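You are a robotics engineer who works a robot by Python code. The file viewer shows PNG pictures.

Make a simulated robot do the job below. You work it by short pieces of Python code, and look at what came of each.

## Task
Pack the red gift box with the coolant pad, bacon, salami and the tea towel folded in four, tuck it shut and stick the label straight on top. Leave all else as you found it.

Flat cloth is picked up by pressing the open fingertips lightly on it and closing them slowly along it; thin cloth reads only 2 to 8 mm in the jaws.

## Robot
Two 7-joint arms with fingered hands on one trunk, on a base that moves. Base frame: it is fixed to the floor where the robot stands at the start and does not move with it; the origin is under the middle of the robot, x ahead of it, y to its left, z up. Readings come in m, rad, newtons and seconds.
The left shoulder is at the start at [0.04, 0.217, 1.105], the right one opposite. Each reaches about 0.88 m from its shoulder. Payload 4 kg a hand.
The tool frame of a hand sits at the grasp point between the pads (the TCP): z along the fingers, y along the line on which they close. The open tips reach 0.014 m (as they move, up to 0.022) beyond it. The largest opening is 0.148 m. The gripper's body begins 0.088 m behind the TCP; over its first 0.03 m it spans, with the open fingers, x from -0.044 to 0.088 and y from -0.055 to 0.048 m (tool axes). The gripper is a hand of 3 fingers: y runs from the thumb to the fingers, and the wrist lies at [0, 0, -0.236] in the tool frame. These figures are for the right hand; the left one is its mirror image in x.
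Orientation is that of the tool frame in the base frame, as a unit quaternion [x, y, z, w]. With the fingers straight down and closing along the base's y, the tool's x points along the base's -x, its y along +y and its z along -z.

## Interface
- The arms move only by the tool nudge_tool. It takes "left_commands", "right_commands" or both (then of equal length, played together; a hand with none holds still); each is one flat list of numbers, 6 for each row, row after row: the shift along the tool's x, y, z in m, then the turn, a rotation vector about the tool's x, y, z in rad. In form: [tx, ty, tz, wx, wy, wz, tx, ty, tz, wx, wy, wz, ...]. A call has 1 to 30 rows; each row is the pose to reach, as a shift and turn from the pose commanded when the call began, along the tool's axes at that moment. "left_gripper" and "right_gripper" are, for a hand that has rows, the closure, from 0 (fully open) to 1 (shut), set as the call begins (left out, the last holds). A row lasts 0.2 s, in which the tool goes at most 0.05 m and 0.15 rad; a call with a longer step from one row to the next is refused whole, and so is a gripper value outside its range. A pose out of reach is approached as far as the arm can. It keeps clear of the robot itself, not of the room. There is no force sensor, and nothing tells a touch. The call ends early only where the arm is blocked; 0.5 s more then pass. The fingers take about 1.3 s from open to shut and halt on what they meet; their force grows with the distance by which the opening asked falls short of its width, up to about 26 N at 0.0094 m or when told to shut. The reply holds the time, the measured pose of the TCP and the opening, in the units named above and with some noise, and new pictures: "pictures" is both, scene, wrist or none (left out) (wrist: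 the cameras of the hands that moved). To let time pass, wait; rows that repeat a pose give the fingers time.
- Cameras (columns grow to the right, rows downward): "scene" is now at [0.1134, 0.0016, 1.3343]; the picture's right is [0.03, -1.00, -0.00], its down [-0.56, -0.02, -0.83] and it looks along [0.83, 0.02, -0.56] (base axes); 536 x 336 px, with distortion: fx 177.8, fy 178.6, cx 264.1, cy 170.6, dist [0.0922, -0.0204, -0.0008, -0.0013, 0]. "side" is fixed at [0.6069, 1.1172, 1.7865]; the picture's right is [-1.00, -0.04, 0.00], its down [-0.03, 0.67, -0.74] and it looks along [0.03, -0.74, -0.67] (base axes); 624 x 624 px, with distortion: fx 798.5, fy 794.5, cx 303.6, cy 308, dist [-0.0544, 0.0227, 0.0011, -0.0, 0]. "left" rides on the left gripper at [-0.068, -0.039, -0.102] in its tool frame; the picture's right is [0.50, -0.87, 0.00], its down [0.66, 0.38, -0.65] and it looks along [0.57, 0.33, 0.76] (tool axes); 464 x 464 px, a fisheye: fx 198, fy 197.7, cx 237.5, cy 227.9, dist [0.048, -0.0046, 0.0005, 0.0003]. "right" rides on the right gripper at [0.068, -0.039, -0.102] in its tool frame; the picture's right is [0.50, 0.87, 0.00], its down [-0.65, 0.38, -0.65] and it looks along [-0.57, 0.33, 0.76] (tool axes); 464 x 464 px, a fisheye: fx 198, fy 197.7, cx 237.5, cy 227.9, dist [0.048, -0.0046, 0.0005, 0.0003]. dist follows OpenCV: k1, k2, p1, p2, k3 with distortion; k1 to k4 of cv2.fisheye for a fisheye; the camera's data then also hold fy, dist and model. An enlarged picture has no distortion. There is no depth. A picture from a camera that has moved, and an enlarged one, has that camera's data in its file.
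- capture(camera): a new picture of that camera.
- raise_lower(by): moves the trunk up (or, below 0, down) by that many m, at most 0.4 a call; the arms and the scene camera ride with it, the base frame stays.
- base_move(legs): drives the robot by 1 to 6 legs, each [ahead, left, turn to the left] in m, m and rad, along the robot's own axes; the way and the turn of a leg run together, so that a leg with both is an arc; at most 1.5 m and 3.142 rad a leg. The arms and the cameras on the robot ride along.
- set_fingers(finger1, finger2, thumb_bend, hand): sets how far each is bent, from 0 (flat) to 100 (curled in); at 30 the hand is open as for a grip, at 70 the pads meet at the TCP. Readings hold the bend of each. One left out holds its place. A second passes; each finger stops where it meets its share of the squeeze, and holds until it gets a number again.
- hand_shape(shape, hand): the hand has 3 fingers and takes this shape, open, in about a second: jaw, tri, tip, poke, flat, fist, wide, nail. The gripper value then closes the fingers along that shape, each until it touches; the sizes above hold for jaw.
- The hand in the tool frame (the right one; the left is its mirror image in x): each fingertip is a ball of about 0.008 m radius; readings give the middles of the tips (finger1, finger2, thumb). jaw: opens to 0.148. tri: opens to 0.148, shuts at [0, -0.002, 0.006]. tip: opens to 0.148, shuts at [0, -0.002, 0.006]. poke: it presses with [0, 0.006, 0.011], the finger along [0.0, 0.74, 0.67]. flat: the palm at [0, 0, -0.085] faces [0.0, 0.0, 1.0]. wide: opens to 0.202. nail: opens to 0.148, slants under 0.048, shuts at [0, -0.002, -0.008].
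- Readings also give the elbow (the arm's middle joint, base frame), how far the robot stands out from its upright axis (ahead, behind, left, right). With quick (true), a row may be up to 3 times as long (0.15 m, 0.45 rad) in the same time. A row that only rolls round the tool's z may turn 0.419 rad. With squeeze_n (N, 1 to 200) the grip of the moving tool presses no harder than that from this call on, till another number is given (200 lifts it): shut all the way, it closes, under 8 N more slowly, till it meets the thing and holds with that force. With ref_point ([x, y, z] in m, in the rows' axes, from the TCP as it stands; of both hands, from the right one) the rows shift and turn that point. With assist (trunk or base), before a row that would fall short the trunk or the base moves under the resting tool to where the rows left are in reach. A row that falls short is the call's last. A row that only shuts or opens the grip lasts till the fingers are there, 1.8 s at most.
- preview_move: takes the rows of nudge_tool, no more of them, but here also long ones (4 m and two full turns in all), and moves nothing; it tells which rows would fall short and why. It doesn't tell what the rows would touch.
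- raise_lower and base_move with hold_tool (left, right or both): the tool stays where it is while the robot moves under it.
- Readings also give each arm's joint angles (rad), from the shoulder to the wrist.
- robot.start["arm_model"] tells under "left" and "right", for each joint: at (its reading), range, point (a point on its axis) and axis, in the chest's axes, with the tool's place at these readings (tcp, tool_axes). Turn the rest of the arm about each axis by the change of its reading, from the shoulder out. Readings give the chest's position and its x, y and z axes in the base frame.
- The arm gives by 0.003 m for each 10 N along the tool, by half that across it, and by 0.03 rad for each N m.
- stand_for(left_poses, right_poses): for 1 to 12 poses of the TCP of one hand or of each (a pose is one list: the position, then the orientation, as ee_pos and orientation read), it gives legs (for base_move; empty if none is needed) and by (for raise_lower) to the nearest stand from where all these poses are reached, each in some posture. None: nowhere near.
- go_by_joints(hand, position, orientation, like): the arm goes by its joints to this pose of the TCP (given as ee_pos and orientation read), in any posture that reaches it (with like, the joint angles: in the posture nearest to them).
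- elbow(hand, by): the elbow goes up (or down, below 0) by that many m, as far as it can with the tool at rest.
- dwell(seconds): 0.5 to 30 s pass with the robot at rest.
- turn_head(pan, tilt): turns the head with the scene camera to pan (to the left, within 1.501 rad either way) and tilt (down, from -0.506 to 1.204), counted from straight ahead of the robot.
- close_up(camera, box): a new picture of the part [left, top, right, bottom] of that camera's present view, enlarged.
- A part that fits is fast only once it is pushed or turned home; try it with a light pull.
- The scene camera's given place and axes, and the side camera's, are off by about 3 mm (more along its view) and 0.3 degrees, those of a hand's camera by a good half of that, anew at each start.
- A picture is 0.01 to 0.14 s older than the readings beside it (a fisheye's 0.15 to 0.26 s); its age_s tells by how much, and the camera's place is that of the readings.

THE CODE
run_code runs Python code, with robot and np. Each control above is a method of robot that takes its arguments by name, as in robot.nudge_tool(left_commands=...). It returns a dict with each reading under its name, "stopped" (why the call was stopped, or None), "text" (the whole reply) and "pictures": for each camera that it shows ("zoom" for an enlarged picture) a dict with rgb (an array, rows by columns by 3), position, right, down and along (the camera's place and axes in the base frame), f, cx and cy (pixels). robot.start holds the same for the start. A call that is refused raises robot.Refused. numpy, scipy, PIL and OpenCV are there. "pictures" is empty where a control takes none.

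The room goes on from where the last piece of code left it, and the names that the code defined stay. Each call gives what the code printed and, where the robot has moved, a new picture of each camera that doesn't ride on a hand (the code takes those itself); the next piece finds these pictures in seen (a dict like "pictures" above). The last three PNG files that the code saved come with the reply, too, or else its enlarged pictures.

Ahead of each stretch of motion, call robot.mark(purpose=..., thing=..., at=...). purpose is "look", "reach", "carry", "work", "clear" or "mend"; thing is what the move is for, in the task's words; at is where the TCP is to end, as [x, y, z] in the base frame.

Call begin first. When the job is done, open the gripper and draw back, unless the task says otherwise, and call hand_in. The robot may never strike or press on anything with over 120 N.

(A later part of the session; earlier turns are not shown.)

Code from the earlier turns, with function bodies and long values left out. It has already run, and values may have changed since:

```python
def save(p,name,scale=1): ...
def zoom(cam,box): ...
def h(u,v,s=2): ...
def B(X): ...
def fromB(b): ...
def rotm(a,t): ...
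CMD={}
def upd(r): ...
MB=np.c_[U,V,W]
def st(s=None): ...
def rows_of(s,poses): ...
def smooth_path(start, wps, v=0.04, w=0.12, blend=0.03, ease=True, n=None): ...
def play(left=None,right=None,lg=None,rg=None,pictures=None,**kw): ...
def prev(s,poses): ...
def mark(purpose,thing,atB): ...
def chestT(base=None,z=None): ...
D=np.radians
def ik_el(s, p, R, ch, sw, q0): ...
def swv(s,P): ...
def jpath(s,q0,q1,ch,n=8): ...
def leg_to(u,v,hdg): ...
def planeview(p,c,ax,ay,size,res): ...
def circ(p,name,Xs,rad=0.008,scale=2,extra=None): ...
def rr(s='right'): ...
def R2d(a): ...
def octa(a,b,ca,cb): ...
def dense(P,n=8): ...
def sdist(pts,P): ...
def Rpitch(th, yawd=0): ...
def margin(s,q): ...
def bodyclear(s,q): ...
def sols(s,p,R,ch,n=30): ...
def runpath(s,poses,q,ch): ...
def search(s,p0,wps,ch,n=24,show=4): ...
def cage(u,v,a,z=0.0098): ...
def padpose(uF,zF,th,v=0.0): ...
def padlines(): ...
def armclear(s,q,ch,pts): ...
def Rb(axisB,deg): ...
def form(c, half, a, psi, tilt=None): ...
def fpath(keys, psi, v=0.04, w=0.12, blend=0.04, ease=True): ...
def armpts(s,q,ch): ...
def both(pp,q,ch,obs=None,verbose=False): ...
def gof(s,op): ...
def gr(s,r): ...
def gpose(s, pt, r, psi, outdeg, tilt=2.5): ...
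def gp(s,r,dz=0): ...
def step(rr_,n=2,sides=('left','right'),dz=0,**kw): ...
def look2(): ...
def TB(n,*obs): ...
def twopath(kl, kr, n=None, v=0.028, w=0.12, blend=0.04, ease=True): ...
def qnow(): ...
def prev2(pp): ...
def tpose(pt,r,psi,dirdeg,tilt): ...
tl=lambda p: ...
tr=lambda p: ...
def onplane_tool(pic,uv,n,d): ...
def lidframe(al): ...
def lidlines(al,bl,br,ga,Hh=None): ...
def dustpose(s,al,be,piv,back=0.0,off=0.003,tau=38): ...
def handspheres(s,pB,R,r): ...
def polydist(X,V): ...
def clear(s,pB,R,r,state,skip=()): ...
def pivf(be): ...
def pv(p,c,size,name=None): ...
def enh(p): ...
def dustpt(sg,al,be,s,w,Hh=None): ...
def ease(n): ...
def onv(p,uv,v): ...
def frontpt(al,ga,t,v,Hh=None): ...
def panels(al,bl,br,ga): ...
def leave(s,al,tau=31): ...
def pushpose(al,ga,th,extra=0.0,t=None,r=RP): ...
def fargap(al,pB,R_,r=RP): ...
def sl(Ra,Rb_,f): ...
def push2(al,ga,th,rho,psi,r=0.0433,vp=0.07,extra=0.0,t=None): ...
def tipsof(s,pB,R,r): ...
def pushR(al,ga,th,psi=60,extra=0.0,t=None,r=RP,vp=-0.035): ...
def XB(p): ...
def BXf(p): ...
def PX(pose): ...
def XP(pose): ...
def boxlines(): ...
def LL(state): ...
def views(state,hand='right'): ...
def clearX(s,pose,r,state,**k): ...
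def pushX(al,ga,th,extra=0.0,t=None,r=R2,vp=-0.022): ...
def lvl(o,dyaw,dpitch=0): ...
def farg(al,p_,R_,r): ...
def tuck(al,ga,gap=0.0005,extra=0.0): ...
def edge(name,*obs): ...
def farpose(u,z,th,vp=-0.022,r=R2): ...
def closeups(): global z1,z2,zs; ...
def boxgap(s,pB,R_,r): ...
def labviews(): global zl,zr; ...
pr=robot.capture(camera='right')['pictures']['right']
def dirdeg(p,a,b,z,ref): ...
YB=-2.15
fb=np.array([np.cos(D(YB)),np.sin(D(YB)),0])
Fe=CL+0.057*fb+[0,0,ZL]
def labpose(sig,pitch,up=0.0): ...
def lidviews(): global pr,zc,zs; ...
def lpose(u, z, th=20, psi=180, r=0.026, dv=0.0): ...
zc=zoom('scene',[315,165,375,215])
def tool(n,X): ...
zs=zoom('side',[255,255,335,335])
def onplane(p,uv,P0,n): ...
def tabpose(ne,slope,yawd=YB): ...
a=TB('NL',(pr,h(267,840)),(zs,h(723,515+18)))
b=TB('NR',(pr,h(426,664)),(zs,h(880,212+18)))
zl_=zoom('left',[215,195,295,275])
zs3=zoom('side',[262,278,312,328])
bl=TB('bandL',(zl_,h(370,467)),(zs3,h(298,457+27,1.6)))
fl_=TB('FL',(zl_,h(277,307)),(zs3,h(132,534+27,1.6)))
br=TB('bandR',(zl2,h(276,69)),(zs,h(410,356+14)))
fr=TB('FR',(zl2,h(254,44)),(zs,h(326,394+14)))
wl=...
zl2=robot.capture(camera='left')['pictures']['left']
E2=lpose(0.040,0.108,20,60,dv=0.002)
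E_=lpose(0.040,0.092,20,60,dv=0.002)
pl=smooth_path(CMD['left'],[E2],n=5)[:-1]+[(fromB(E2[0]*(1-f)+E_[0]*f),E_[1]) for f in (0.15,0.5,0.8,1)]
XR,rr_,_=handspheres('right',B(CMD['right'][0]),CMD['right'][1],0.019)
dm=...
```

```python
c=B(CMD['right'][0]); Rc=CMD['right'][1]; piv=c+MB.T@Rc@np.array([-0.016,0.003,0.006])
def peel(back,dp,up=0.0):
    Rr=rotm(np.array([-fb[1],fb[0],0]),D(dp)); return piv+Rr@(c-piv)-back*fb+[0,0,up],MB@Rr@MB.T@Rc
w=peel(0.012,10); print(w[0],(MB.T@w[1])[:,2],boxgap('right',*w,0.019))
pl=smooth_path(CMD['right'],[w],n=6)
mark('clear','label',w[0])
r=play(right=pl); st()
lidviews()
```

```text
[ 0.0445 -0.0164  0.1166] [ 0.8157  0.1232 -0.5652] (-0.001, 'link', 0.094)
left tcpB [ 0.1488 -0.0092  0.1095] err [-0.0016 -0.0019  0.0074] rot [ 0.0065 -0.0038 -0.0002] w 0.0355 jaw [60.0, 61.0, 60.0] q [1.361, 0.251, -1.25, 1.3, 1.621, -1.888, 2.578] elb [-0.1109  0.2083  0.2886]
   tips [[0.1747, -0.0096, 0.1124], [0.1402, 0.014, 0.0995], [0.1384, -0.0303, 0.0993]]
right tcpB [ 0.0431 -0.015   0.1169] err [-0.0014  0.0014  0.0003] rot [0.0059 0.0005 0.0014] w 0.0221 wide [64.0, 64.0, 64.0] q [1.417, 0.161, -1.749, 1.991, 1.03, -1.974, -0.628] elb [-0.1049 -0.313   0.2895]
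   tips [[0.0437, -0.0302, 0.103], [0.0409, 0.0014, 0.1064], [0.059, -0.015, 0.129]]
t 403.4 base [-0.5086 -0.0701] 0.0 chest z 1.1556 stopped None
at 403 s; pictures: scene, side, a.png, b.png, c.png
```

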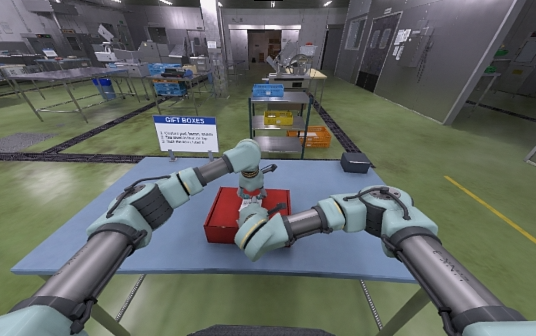

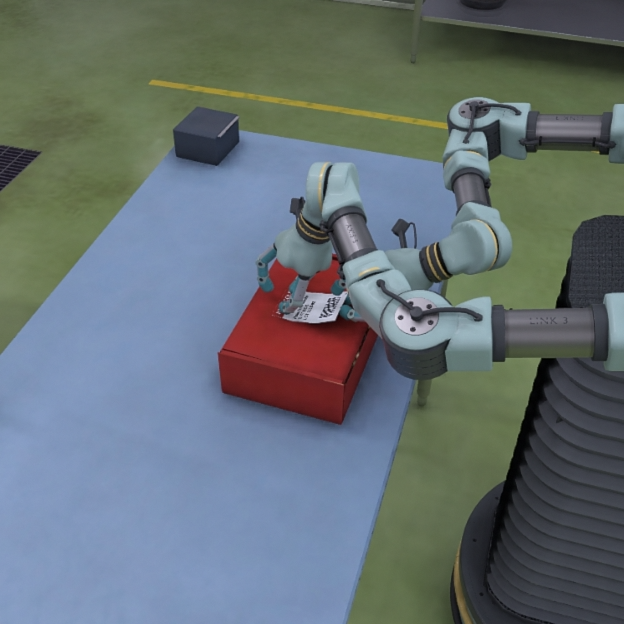

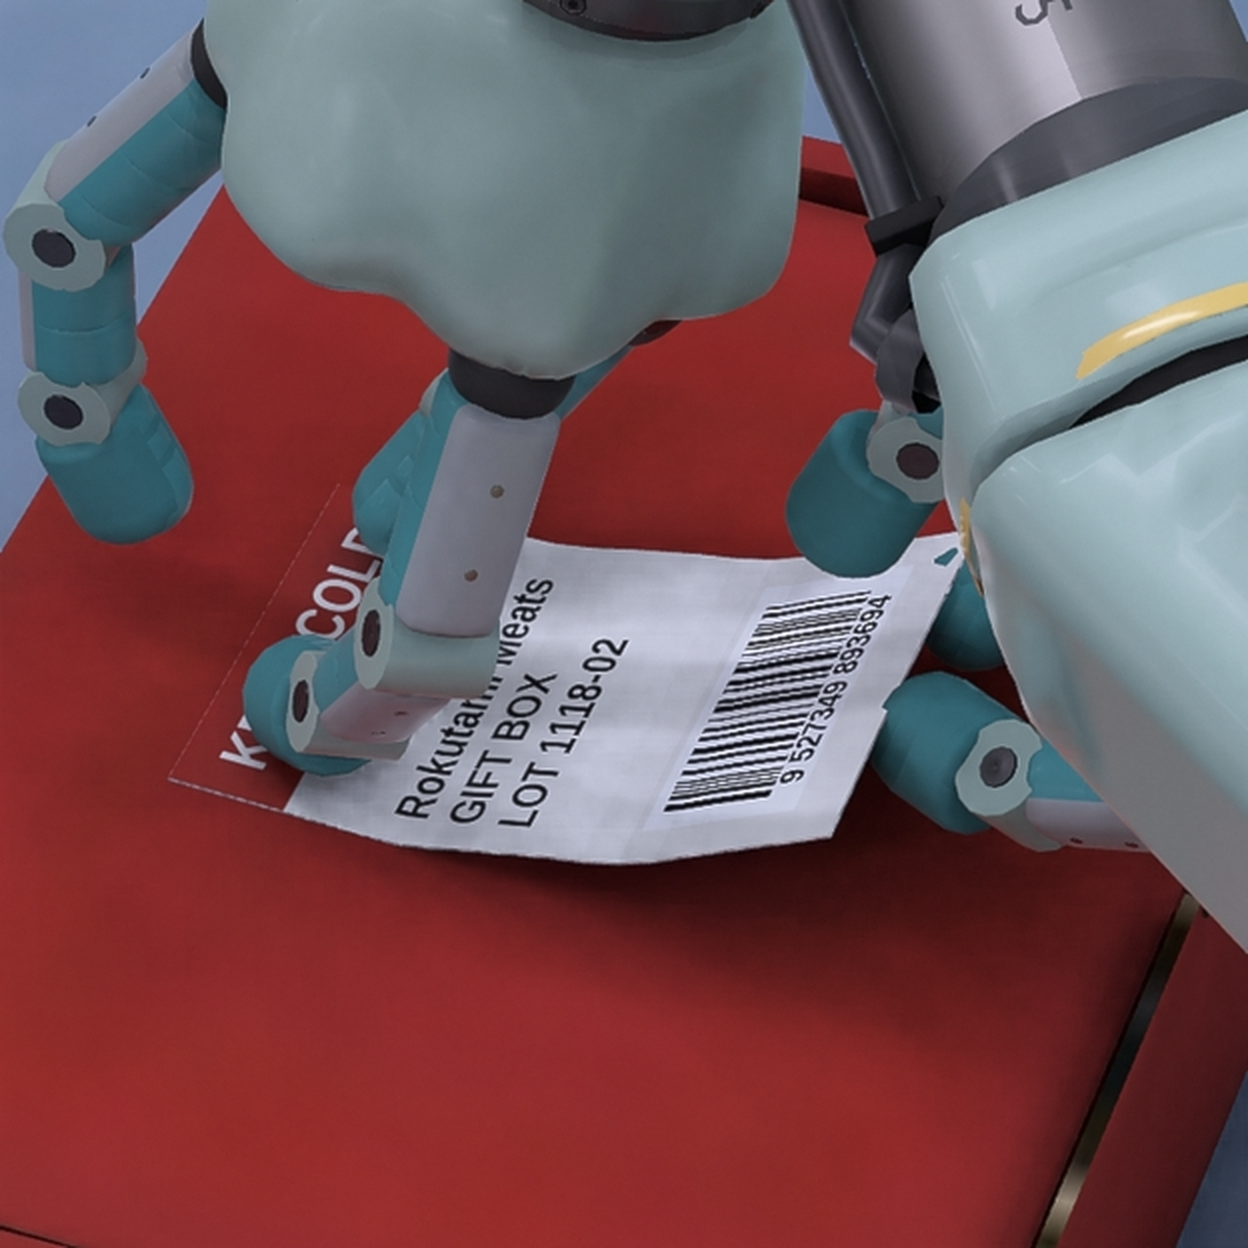

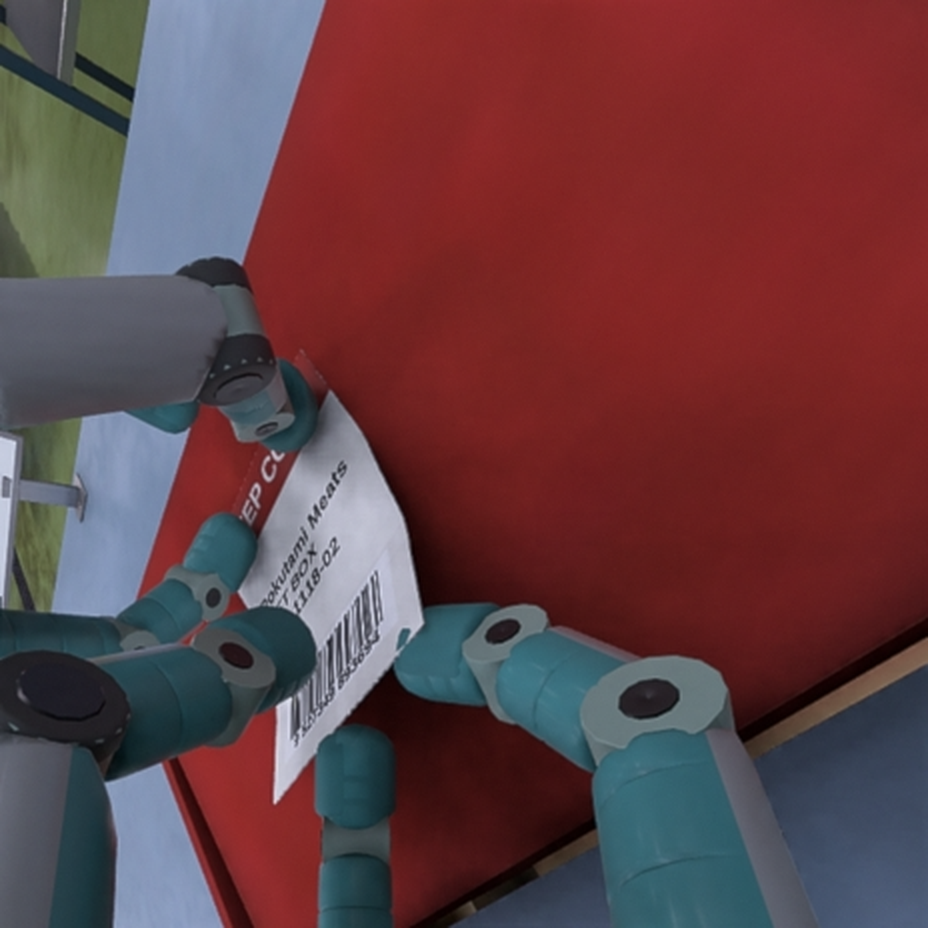

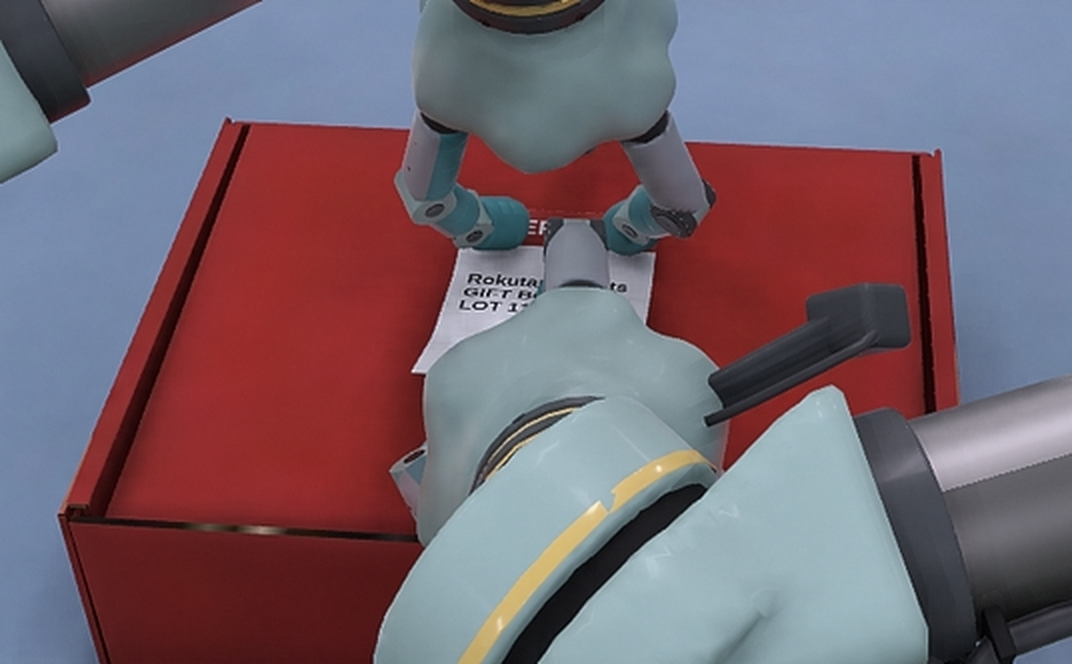

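```python
c=B(CMD['right'][0]); Rc=CMD['right'][1]
wl=[(c+[0,0,0.001]-0.012*fb,Rc),(c+[0,0,0.004]-0.024*fb,Rc),(c+[-0.026,-0.045,0.028],Rc),(np.array([0.04,-0.17,0.18]),Rc),(np.array([0.08,-0.32,0.21]),Rc)]
pl=smooth_path(CMD['right'],wl,v=0.028,blend=0.01)
pl=[(fromB(c-0.003*fb),Rc)]+pl
for x in pl[:6]: print(B(x[0]).round(3),boxgap('right',B(x[0]),x[1],0.019))
both({'right':pl,'left':[CMD['left']]*len(pl)},qnow(),chestT())
t_=robot.preview_move(right_commands=rows_of('right',pl))['text']; print(t_)
if 'every row' in t_:
    mark('clear','label',wl[-1][0])
    r=play(right=pl); st()
    lidviews(); save(robot.capture(camera='left')['pictures']['left'],'b.png',2)
```

```text
[ 0.042 -0.016  0.117] (-0.001, 'link', 0.094)
[ 0.035 -0.016  0.118] (-0.0, 'link', 0.095)
[ 0.021 -0.02   0.123] (0.005, 'link', 0.1)
[ 0.019 -0.043  0.135] (0.018, 'link', 0.113)
[ 0.02  -0.067  0.146] (0.029, 'link', 0.124)
[ 0.025 -0.092  0.155] (0.037, 'link', 0.132)
   right margin 0.21 jump 0.10 err 0.000 body 0.050 obs -1.000 [ 1.42  0.17 -1.75  1.99  1.03 -1.96 -0.64] [ 1.6   1.05 -1.64  2.19  1.   -1.26 -1.42]
   left margin 0.45 jump 0.03 err 0.000 body 0.145 obs -1.000 [ 1.35  0.24 -1.25  1.27  1.6  -1.87  2.55] [ 1.35  0.24 -1.25  1.27  1.6  -1.87  2.55]
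   arm-arm 0.098
every row is in reach
right fingertips at the last pose, as now bent (base frame): [[0.533, -0.179, 1.001], [0.539, -0.147, 1.005], [0.552, -0.168, 1.027]]
left tcpB [ 0.15   -0.0079  0.1087] err [-0.0004 -0.0005  0.0066] rot [-0.0011 -0.0003 -0.0014] w 0.0383 jaw [60.0, 60.0, 59.0] q [1.361, 0.25, -1.251, 1.297, 1.62, -1.89, 2.58] elb [-0.1108  0.2071  0.2874]
   tips [[0.1759, -0.0082, 0.1116], [0.1395, 0.0147, 0.0992], [0.1392, -0.0301, 0.0992]]
right tcpB [ 0.0783 -0.3183  0.2109] err [-0.0017  0.0017  0.0009] rot [ 0.0045 -0.0006  0.002 ] w 0.0221 wide [64.0, 64.0, 64.0] q [1.588, 1.051, -1.623, 2.208, 1.002, -1.283, -1.403] elb [-0.2568 -0.5914  0.3568]
   tips [[0.0789, -0.3334, 0.197], [0.0761, -0.3019, 0.2004], [0.0941, -0.3183, 0.2229]]
t 407.9 base [-0.5086 -0.0701] 0.0 chest z 1.1562 stopped None
at 408 s; pictures: scene, side, a.png, c.png, b.png
```

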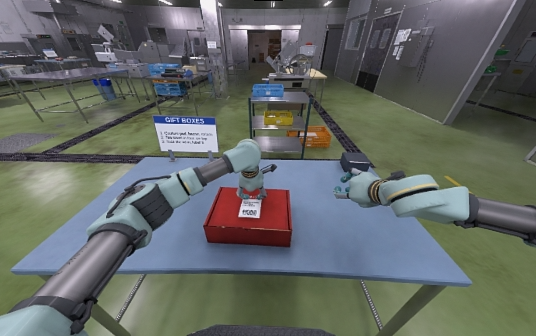

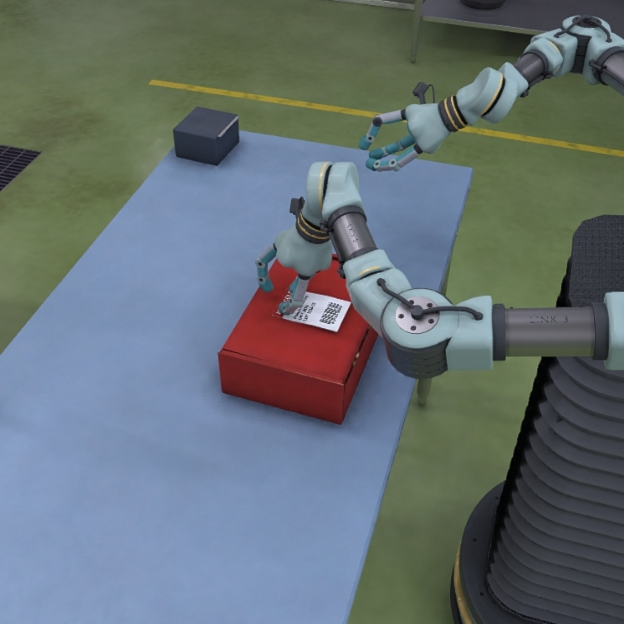

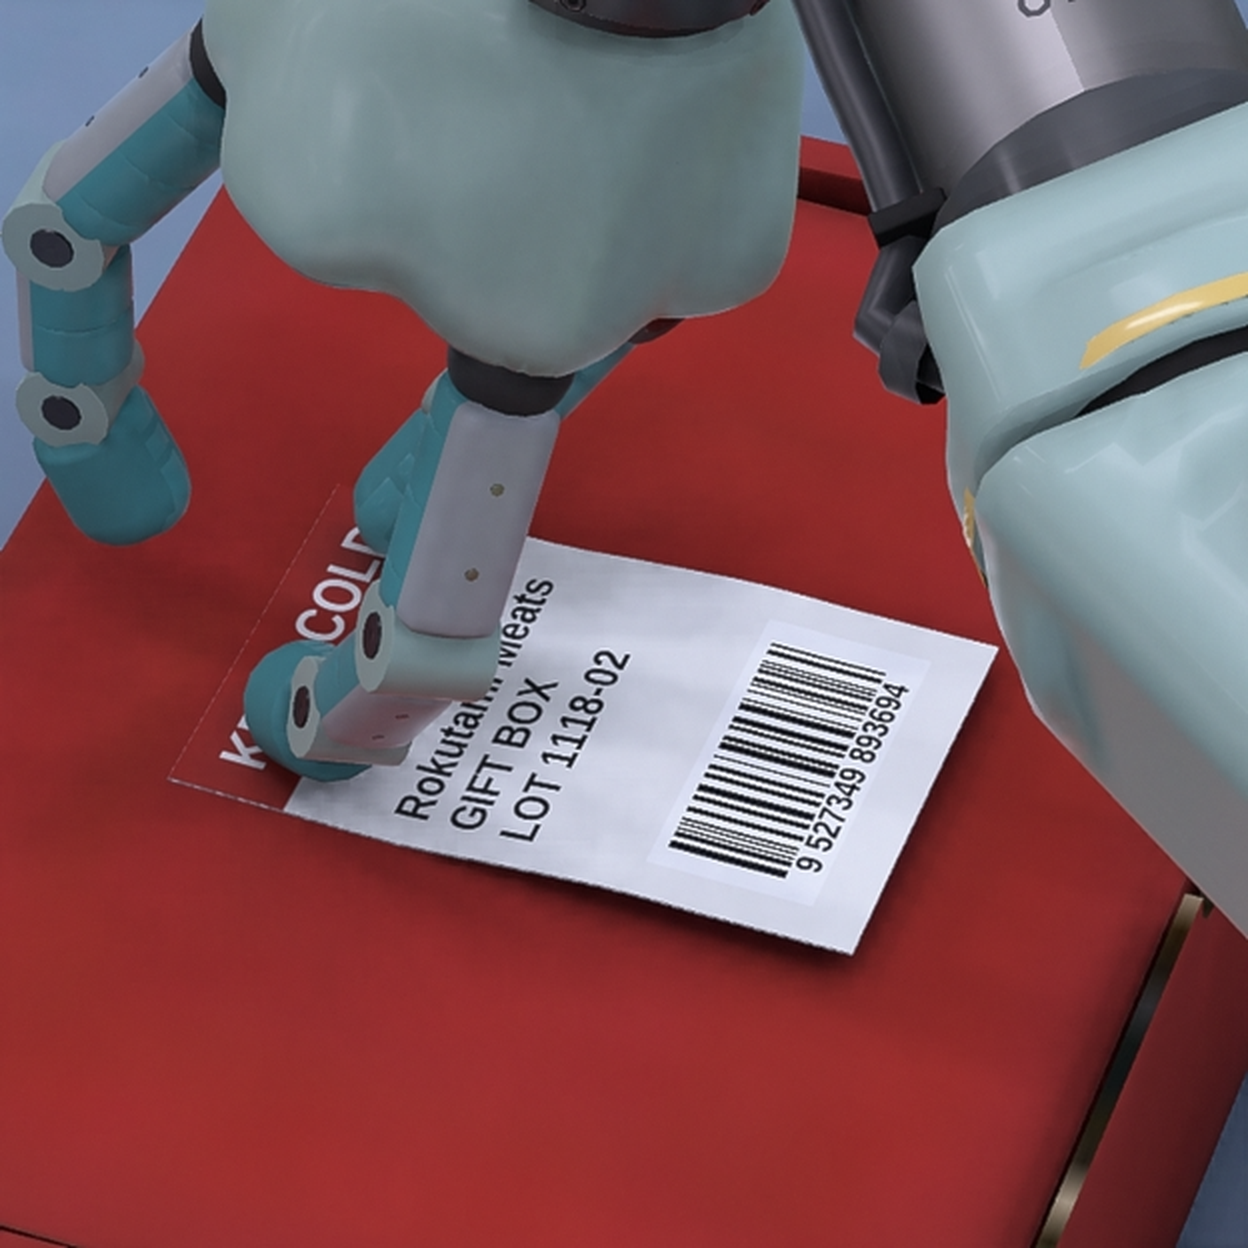

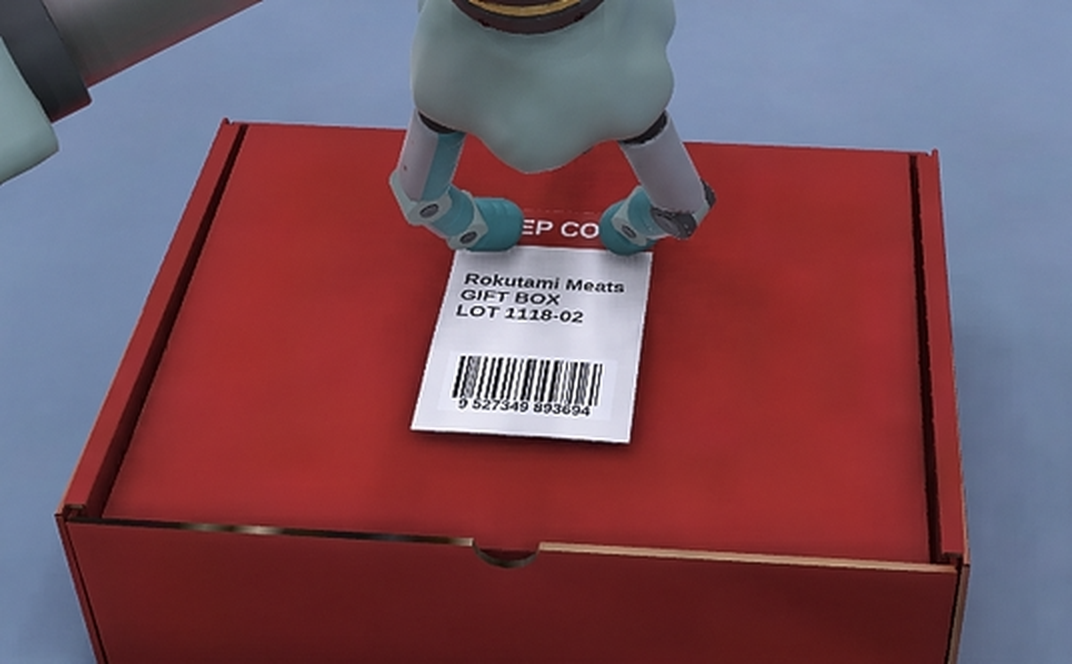

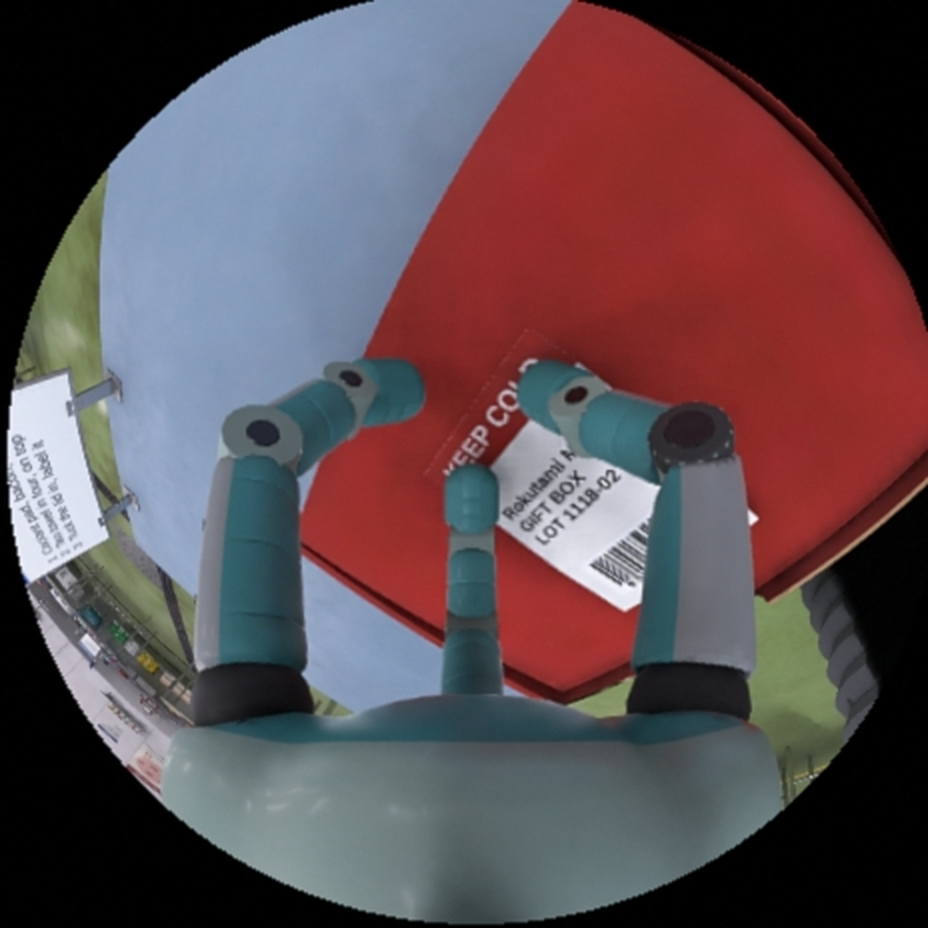

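```python
dirdeg(zs,h(168,780),h(335,484),0.0925,'side: far edge')
dirdeg(zs,h(853,954),h(998,648),0.095,'side: near edge')
dirdeg(zc,h(411,430),h(629,442),0.095,'scene: near edge')
def dab(u0,u1,z1):
    P=[(u0,0.1),(u0-0.004,0.1085),((u0+u1)/2,0.112),(u1+0.004,0.1085),(u1,0.1),(u1,z1+0.002),(u1,z1),(u1,z1)]
    return [(fromB(lpose(u,z,20,60,dv=0.002)[0]),lpose(u,z,20,60)[1]) for u,z in P]
pl=dab(0.040,0.0,0.0922)
print(runpath('left',pl+dab(0,-0.04,0.0915),qnow()['left'],chestT())[:4])
mark('work','label',B(pl[-1][0]))
r=play(left=pl); st('left')
zsa=zoom('side',[255,255,375,345]); save(zsa,'b.png',2)
if not r['stopped']:
    pl=dab(0.0,-0.04,0.0916)
    mark('work','label',B(pl[-1][0]))
    r=play(left=pl); st('left')
    zs=zoom('side',[255,255,375,345]); save(zs,'a.png',2)
    zc=zoom('scene',[200,175,300,240]); save(zc,'c.png',2)
```

```text
side: far edge [0.158  0.0306 0.0925] [ 0.1553 -0.0457  0.0925] -2.03
side: near edge [0.0431 0.0392 0.095 ] [ 0.04   -0.0362  0.095 ] -2.41
scene: near edge [0.0403 0.0351 0.095 ] [ 0.037  -0.0396  0.095 ] -2.52
(0.10265328336685586, np.float64(0.09006914944601307), np.float64(0.00017398496734531054), np.float64(0.14724901954537292))
left tcpB [ 0.1097 -0.0083  0.1076] err [-0.0007 -0.0024  0.0053] rot [ 0.0025 -0.0022 -0.0013] w 0.0361 jaw [60.0, 61.0, 60.0] q [1.344, 0.319, -1.274, 1.515, 1.669, -1.963, 2.756] elb [-0.1154  0.2338  0.2816]
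   tips [[0.1356, -0.0086, 0.1105], [0.1012, 0.0146, 0.0969], [0.0994, -0.0301, 0.0989]]
t 409.7 base [-0.5086 -0.0701] 0.0 chest z 1.1551 stopped None
left tcpB [ 0.0697 -0.0066  0.1049] err [-0.0008 -0.0022  0.0032] rot [0.0018 0.0003 0.0009] w 0.0355 jaw [60.0, 61.0, 60.0] q [1.356, 0.374, -1.332, 1.698, 1.717, -1.997, 2.915] elb [-0.1193  0.2523  0.284 ]
   tips [[0.0956, -0.007, 0.1078], [0.0611, 0.0163, 0.0942], [0.0592, -0.0277, 0.0947]]
t 411.6 base [-0.5086 -0.0701] 0.0 chest z 1.1551 stopped None
at 412 s; pictures: scene, side, b.png, a.png, c.png
```

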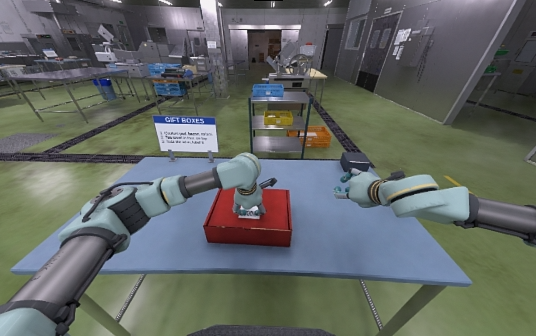

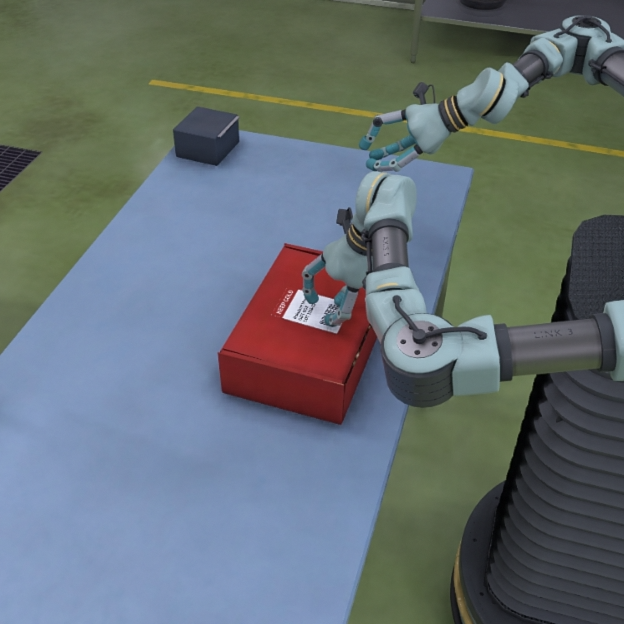

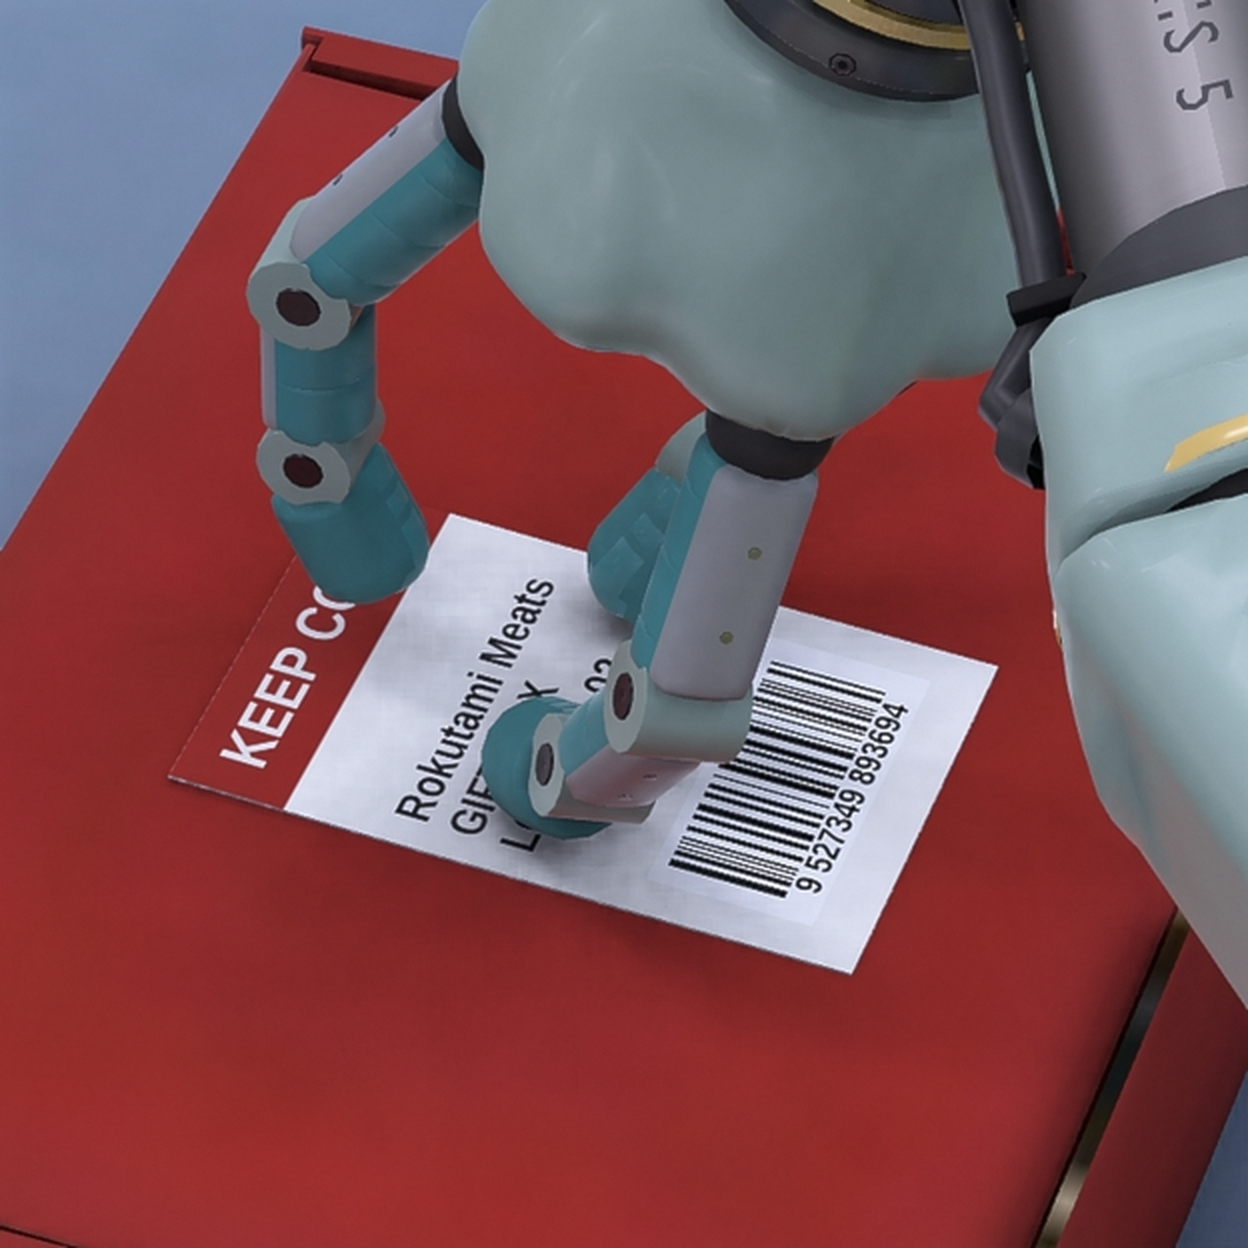

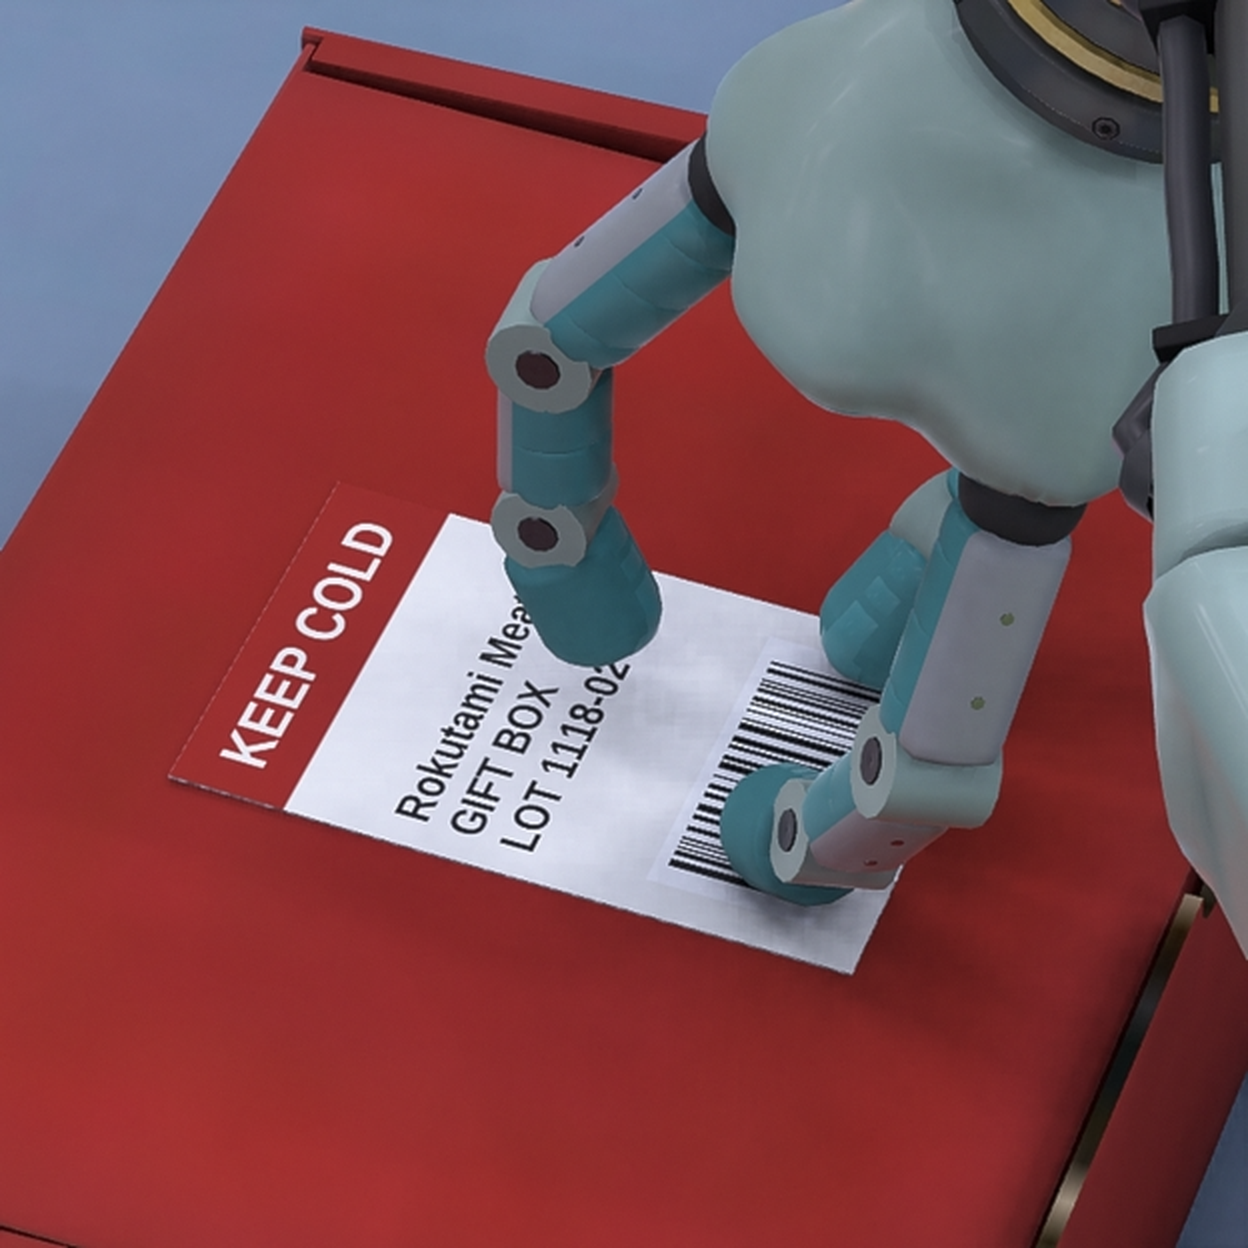

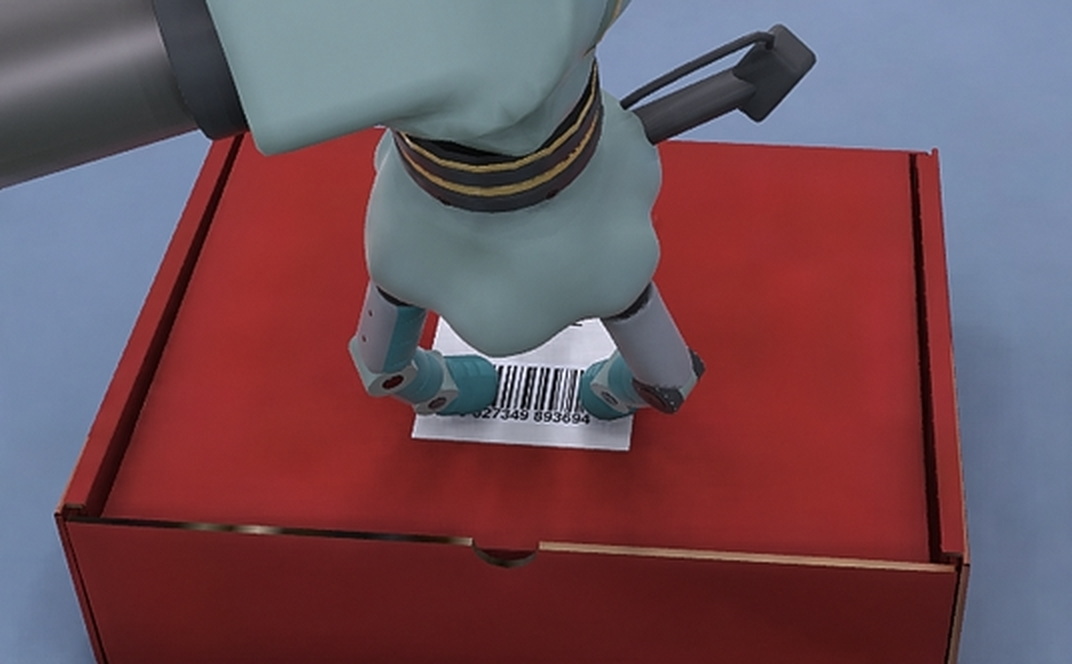

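```python
def LP(u,z): P_=lpose(u,z,20,60,dv=0.002); return fromB(P_[0]),P_[1]
mark('work','label',B(LP(-0.04,0.0885)[0]))
r=play(left=[LP(-0.04,0.0895),LP(-0.04,0.0885),LP(-0.04,0.0885)]); st('left')
up=[LP(-0.04,0.095),LP(-0.039,0.108),LP(-0.035,0.128)]
c=B(up[-1][0]); Rc=up[-1][1]
best=None
for dy in (0,-25,-50,25):
    Re=Rb([0,0,1],dy)@Rb([0,1,0],-10)@Rc
    wl=[(c+[0.02,0.03,0.05],sl(Rc,Re,0.2)),(np.array([0.12,0.33,0.24]),Re)]
    pl=smooth_path(up[-1],wl,v=0.036,blend=0.04)
    m,j,E,bc,qs=runpath('left',up+pl,qnow()['left'],chestT()); print(dy,len(pl),'m %.2f j %.2f E %.3f body %.3f'%(m,j,E,bc),qs[-1].round(2),min(boxgap('left',B(x[0]),x[1],0.08) for x in pl[2:]))
```

```text
left tcpB [ 0.0705 -0.0068  0.1052] err [-0.     -0.0024  0.0066] rot [ 0.0062 -0.0035 -0.0028] w 0.0344 jaw [60.0, 61.0, 61.0] q [1.353, 0.377, -1.328, 1.7, 1.714, -1.99, 2.909] elb [-0.1202  0.2541  0.2871]
   tips [[0.0963, -0.0071, 0.1081], [0.0619, 0.016, 0.0944], [0.0603, -0.0279, 0.0953]]
t 412.8 base [-0.5086 -0.0701] 0.0 chest z 1.1551 stopped None
0 13 m 0.10 j 0.10 E 0.000 body 0.155 [ 1.38  0.95 -0.94  1.52  1.79 -1.89  2.06] (0.061, 'tip', 0.156)
-25 13 m 0.10 j 0.15 E 0.000 body 0.155 [ 1.32  0.92 -0.79  1.35  1.97 -1.91  1.5 ] (0.061, 'tip', 0.156)
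-50 13 m 0.10 j 0.18 E 0.000 body 0.155 [ 1.37  0.83 -0.73  1.05  2.18 -2.12  1.02] (0.061, 'tip', 0.156)
25 13 m 0.06 j 0.06 E 0.000 body 0.155 [ 1.5   0.9  -1.15  1.55  1.74 -2.02  2.66] (0.061, 'tip', 0.156)
at 413 s; pictures: scene, side
```

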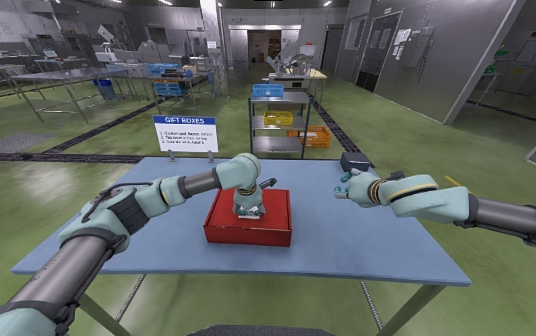

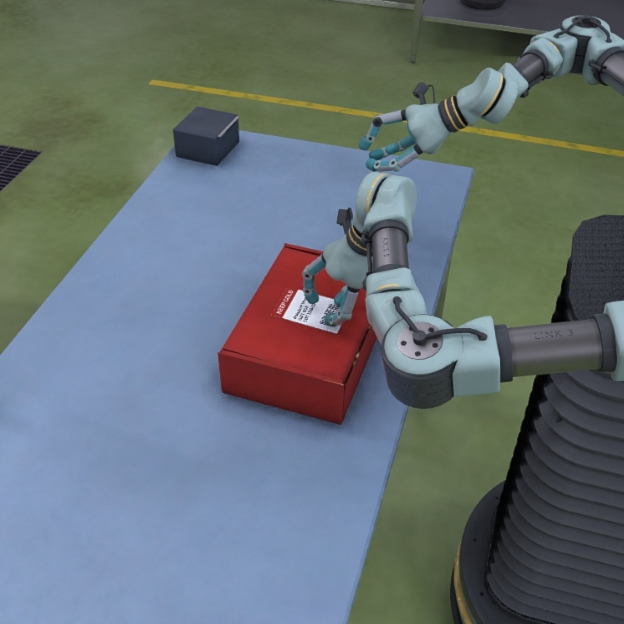

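```python
Re=Rb([0,1,0],-10)@Rc
wl=[(c+[0.02,0.03,0.05],sl(Rc,Re,0.2)),(np.array([0.12,0.40,0.22]),Re)]
pl=smooth_path(up[-1],wl,v=0.036,blend=0.04)
print(runpath('left',up+pl,qnow()['left'],chestT())[:4]); prev('left',up+pl)
mark('clear','label',wl[-1][0])
r=play(left=up)
zs=zoom('side',[255,255,375,345]); save(zs,'a.png',2)
r=play(left=pl,right=[CMD['right']]*len(pl),lg=0,rg=gof('right',0.148),squeeze_n=200); st()
zc=zoom('scene',[195,175,305,255]); save(zc,'c.png',2)
zs=zoom('side',[205,230,410,435]); save(zs,'b.png',2)
```

```text
(0.10178482370157749, np.float64(0.11246910528434828), np.float64(0.0001928098492211596), np.float64(0.155425128448697))
every row is in reach
left fingertips at the last pose, as now bent (base frame): [[0.784, 0.512, 1.032], [0.759, 0.542, 1.013], [0.747, 0.501, 1.013]]
left tcpB [0.1202 0.3983 0.2202] err [ 0.0002 -0.0017  0.0002] rot [-0.0031  0.0027  0.0045] w 0.1478 jaw [30.0, 30.0, 30.0] q [1.323, 1.023, -0.897, 1.407, 1.777, -1.799, 1.836] elb [-0.2556  0.4481  0.3179]
   tips [[0.1946, 0.3954, 0.2557], [0.0911, 0.4703, 0.1952], [0.085, 0.3292, 0.1934]]
right tcpB [ 0.0776 -0.3179  0.2108] err [-0.0024  0.0021  0.0008] rot [ 0.0027  0.0001 -0.    ] w 0.1472 wide [30.0, 30.0, 31.0] q [1.595, 1.056, -1.621, 2.213, 1.009, -1.285, -1.407] elb [-0.2582 -0.5884  0.355 ]
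   tips [[0.0653, -0.3864, 0.1663], [0.0529, -0.2451, 0.1809], [0.1287, -0.3198, 0.2737]]
t 418.8 base [-0.5086 -0.0701] 0.0 chest z 1.1541 stopped None
at 419 s; pictures: scene, side, a.png, c.png, b.png
```

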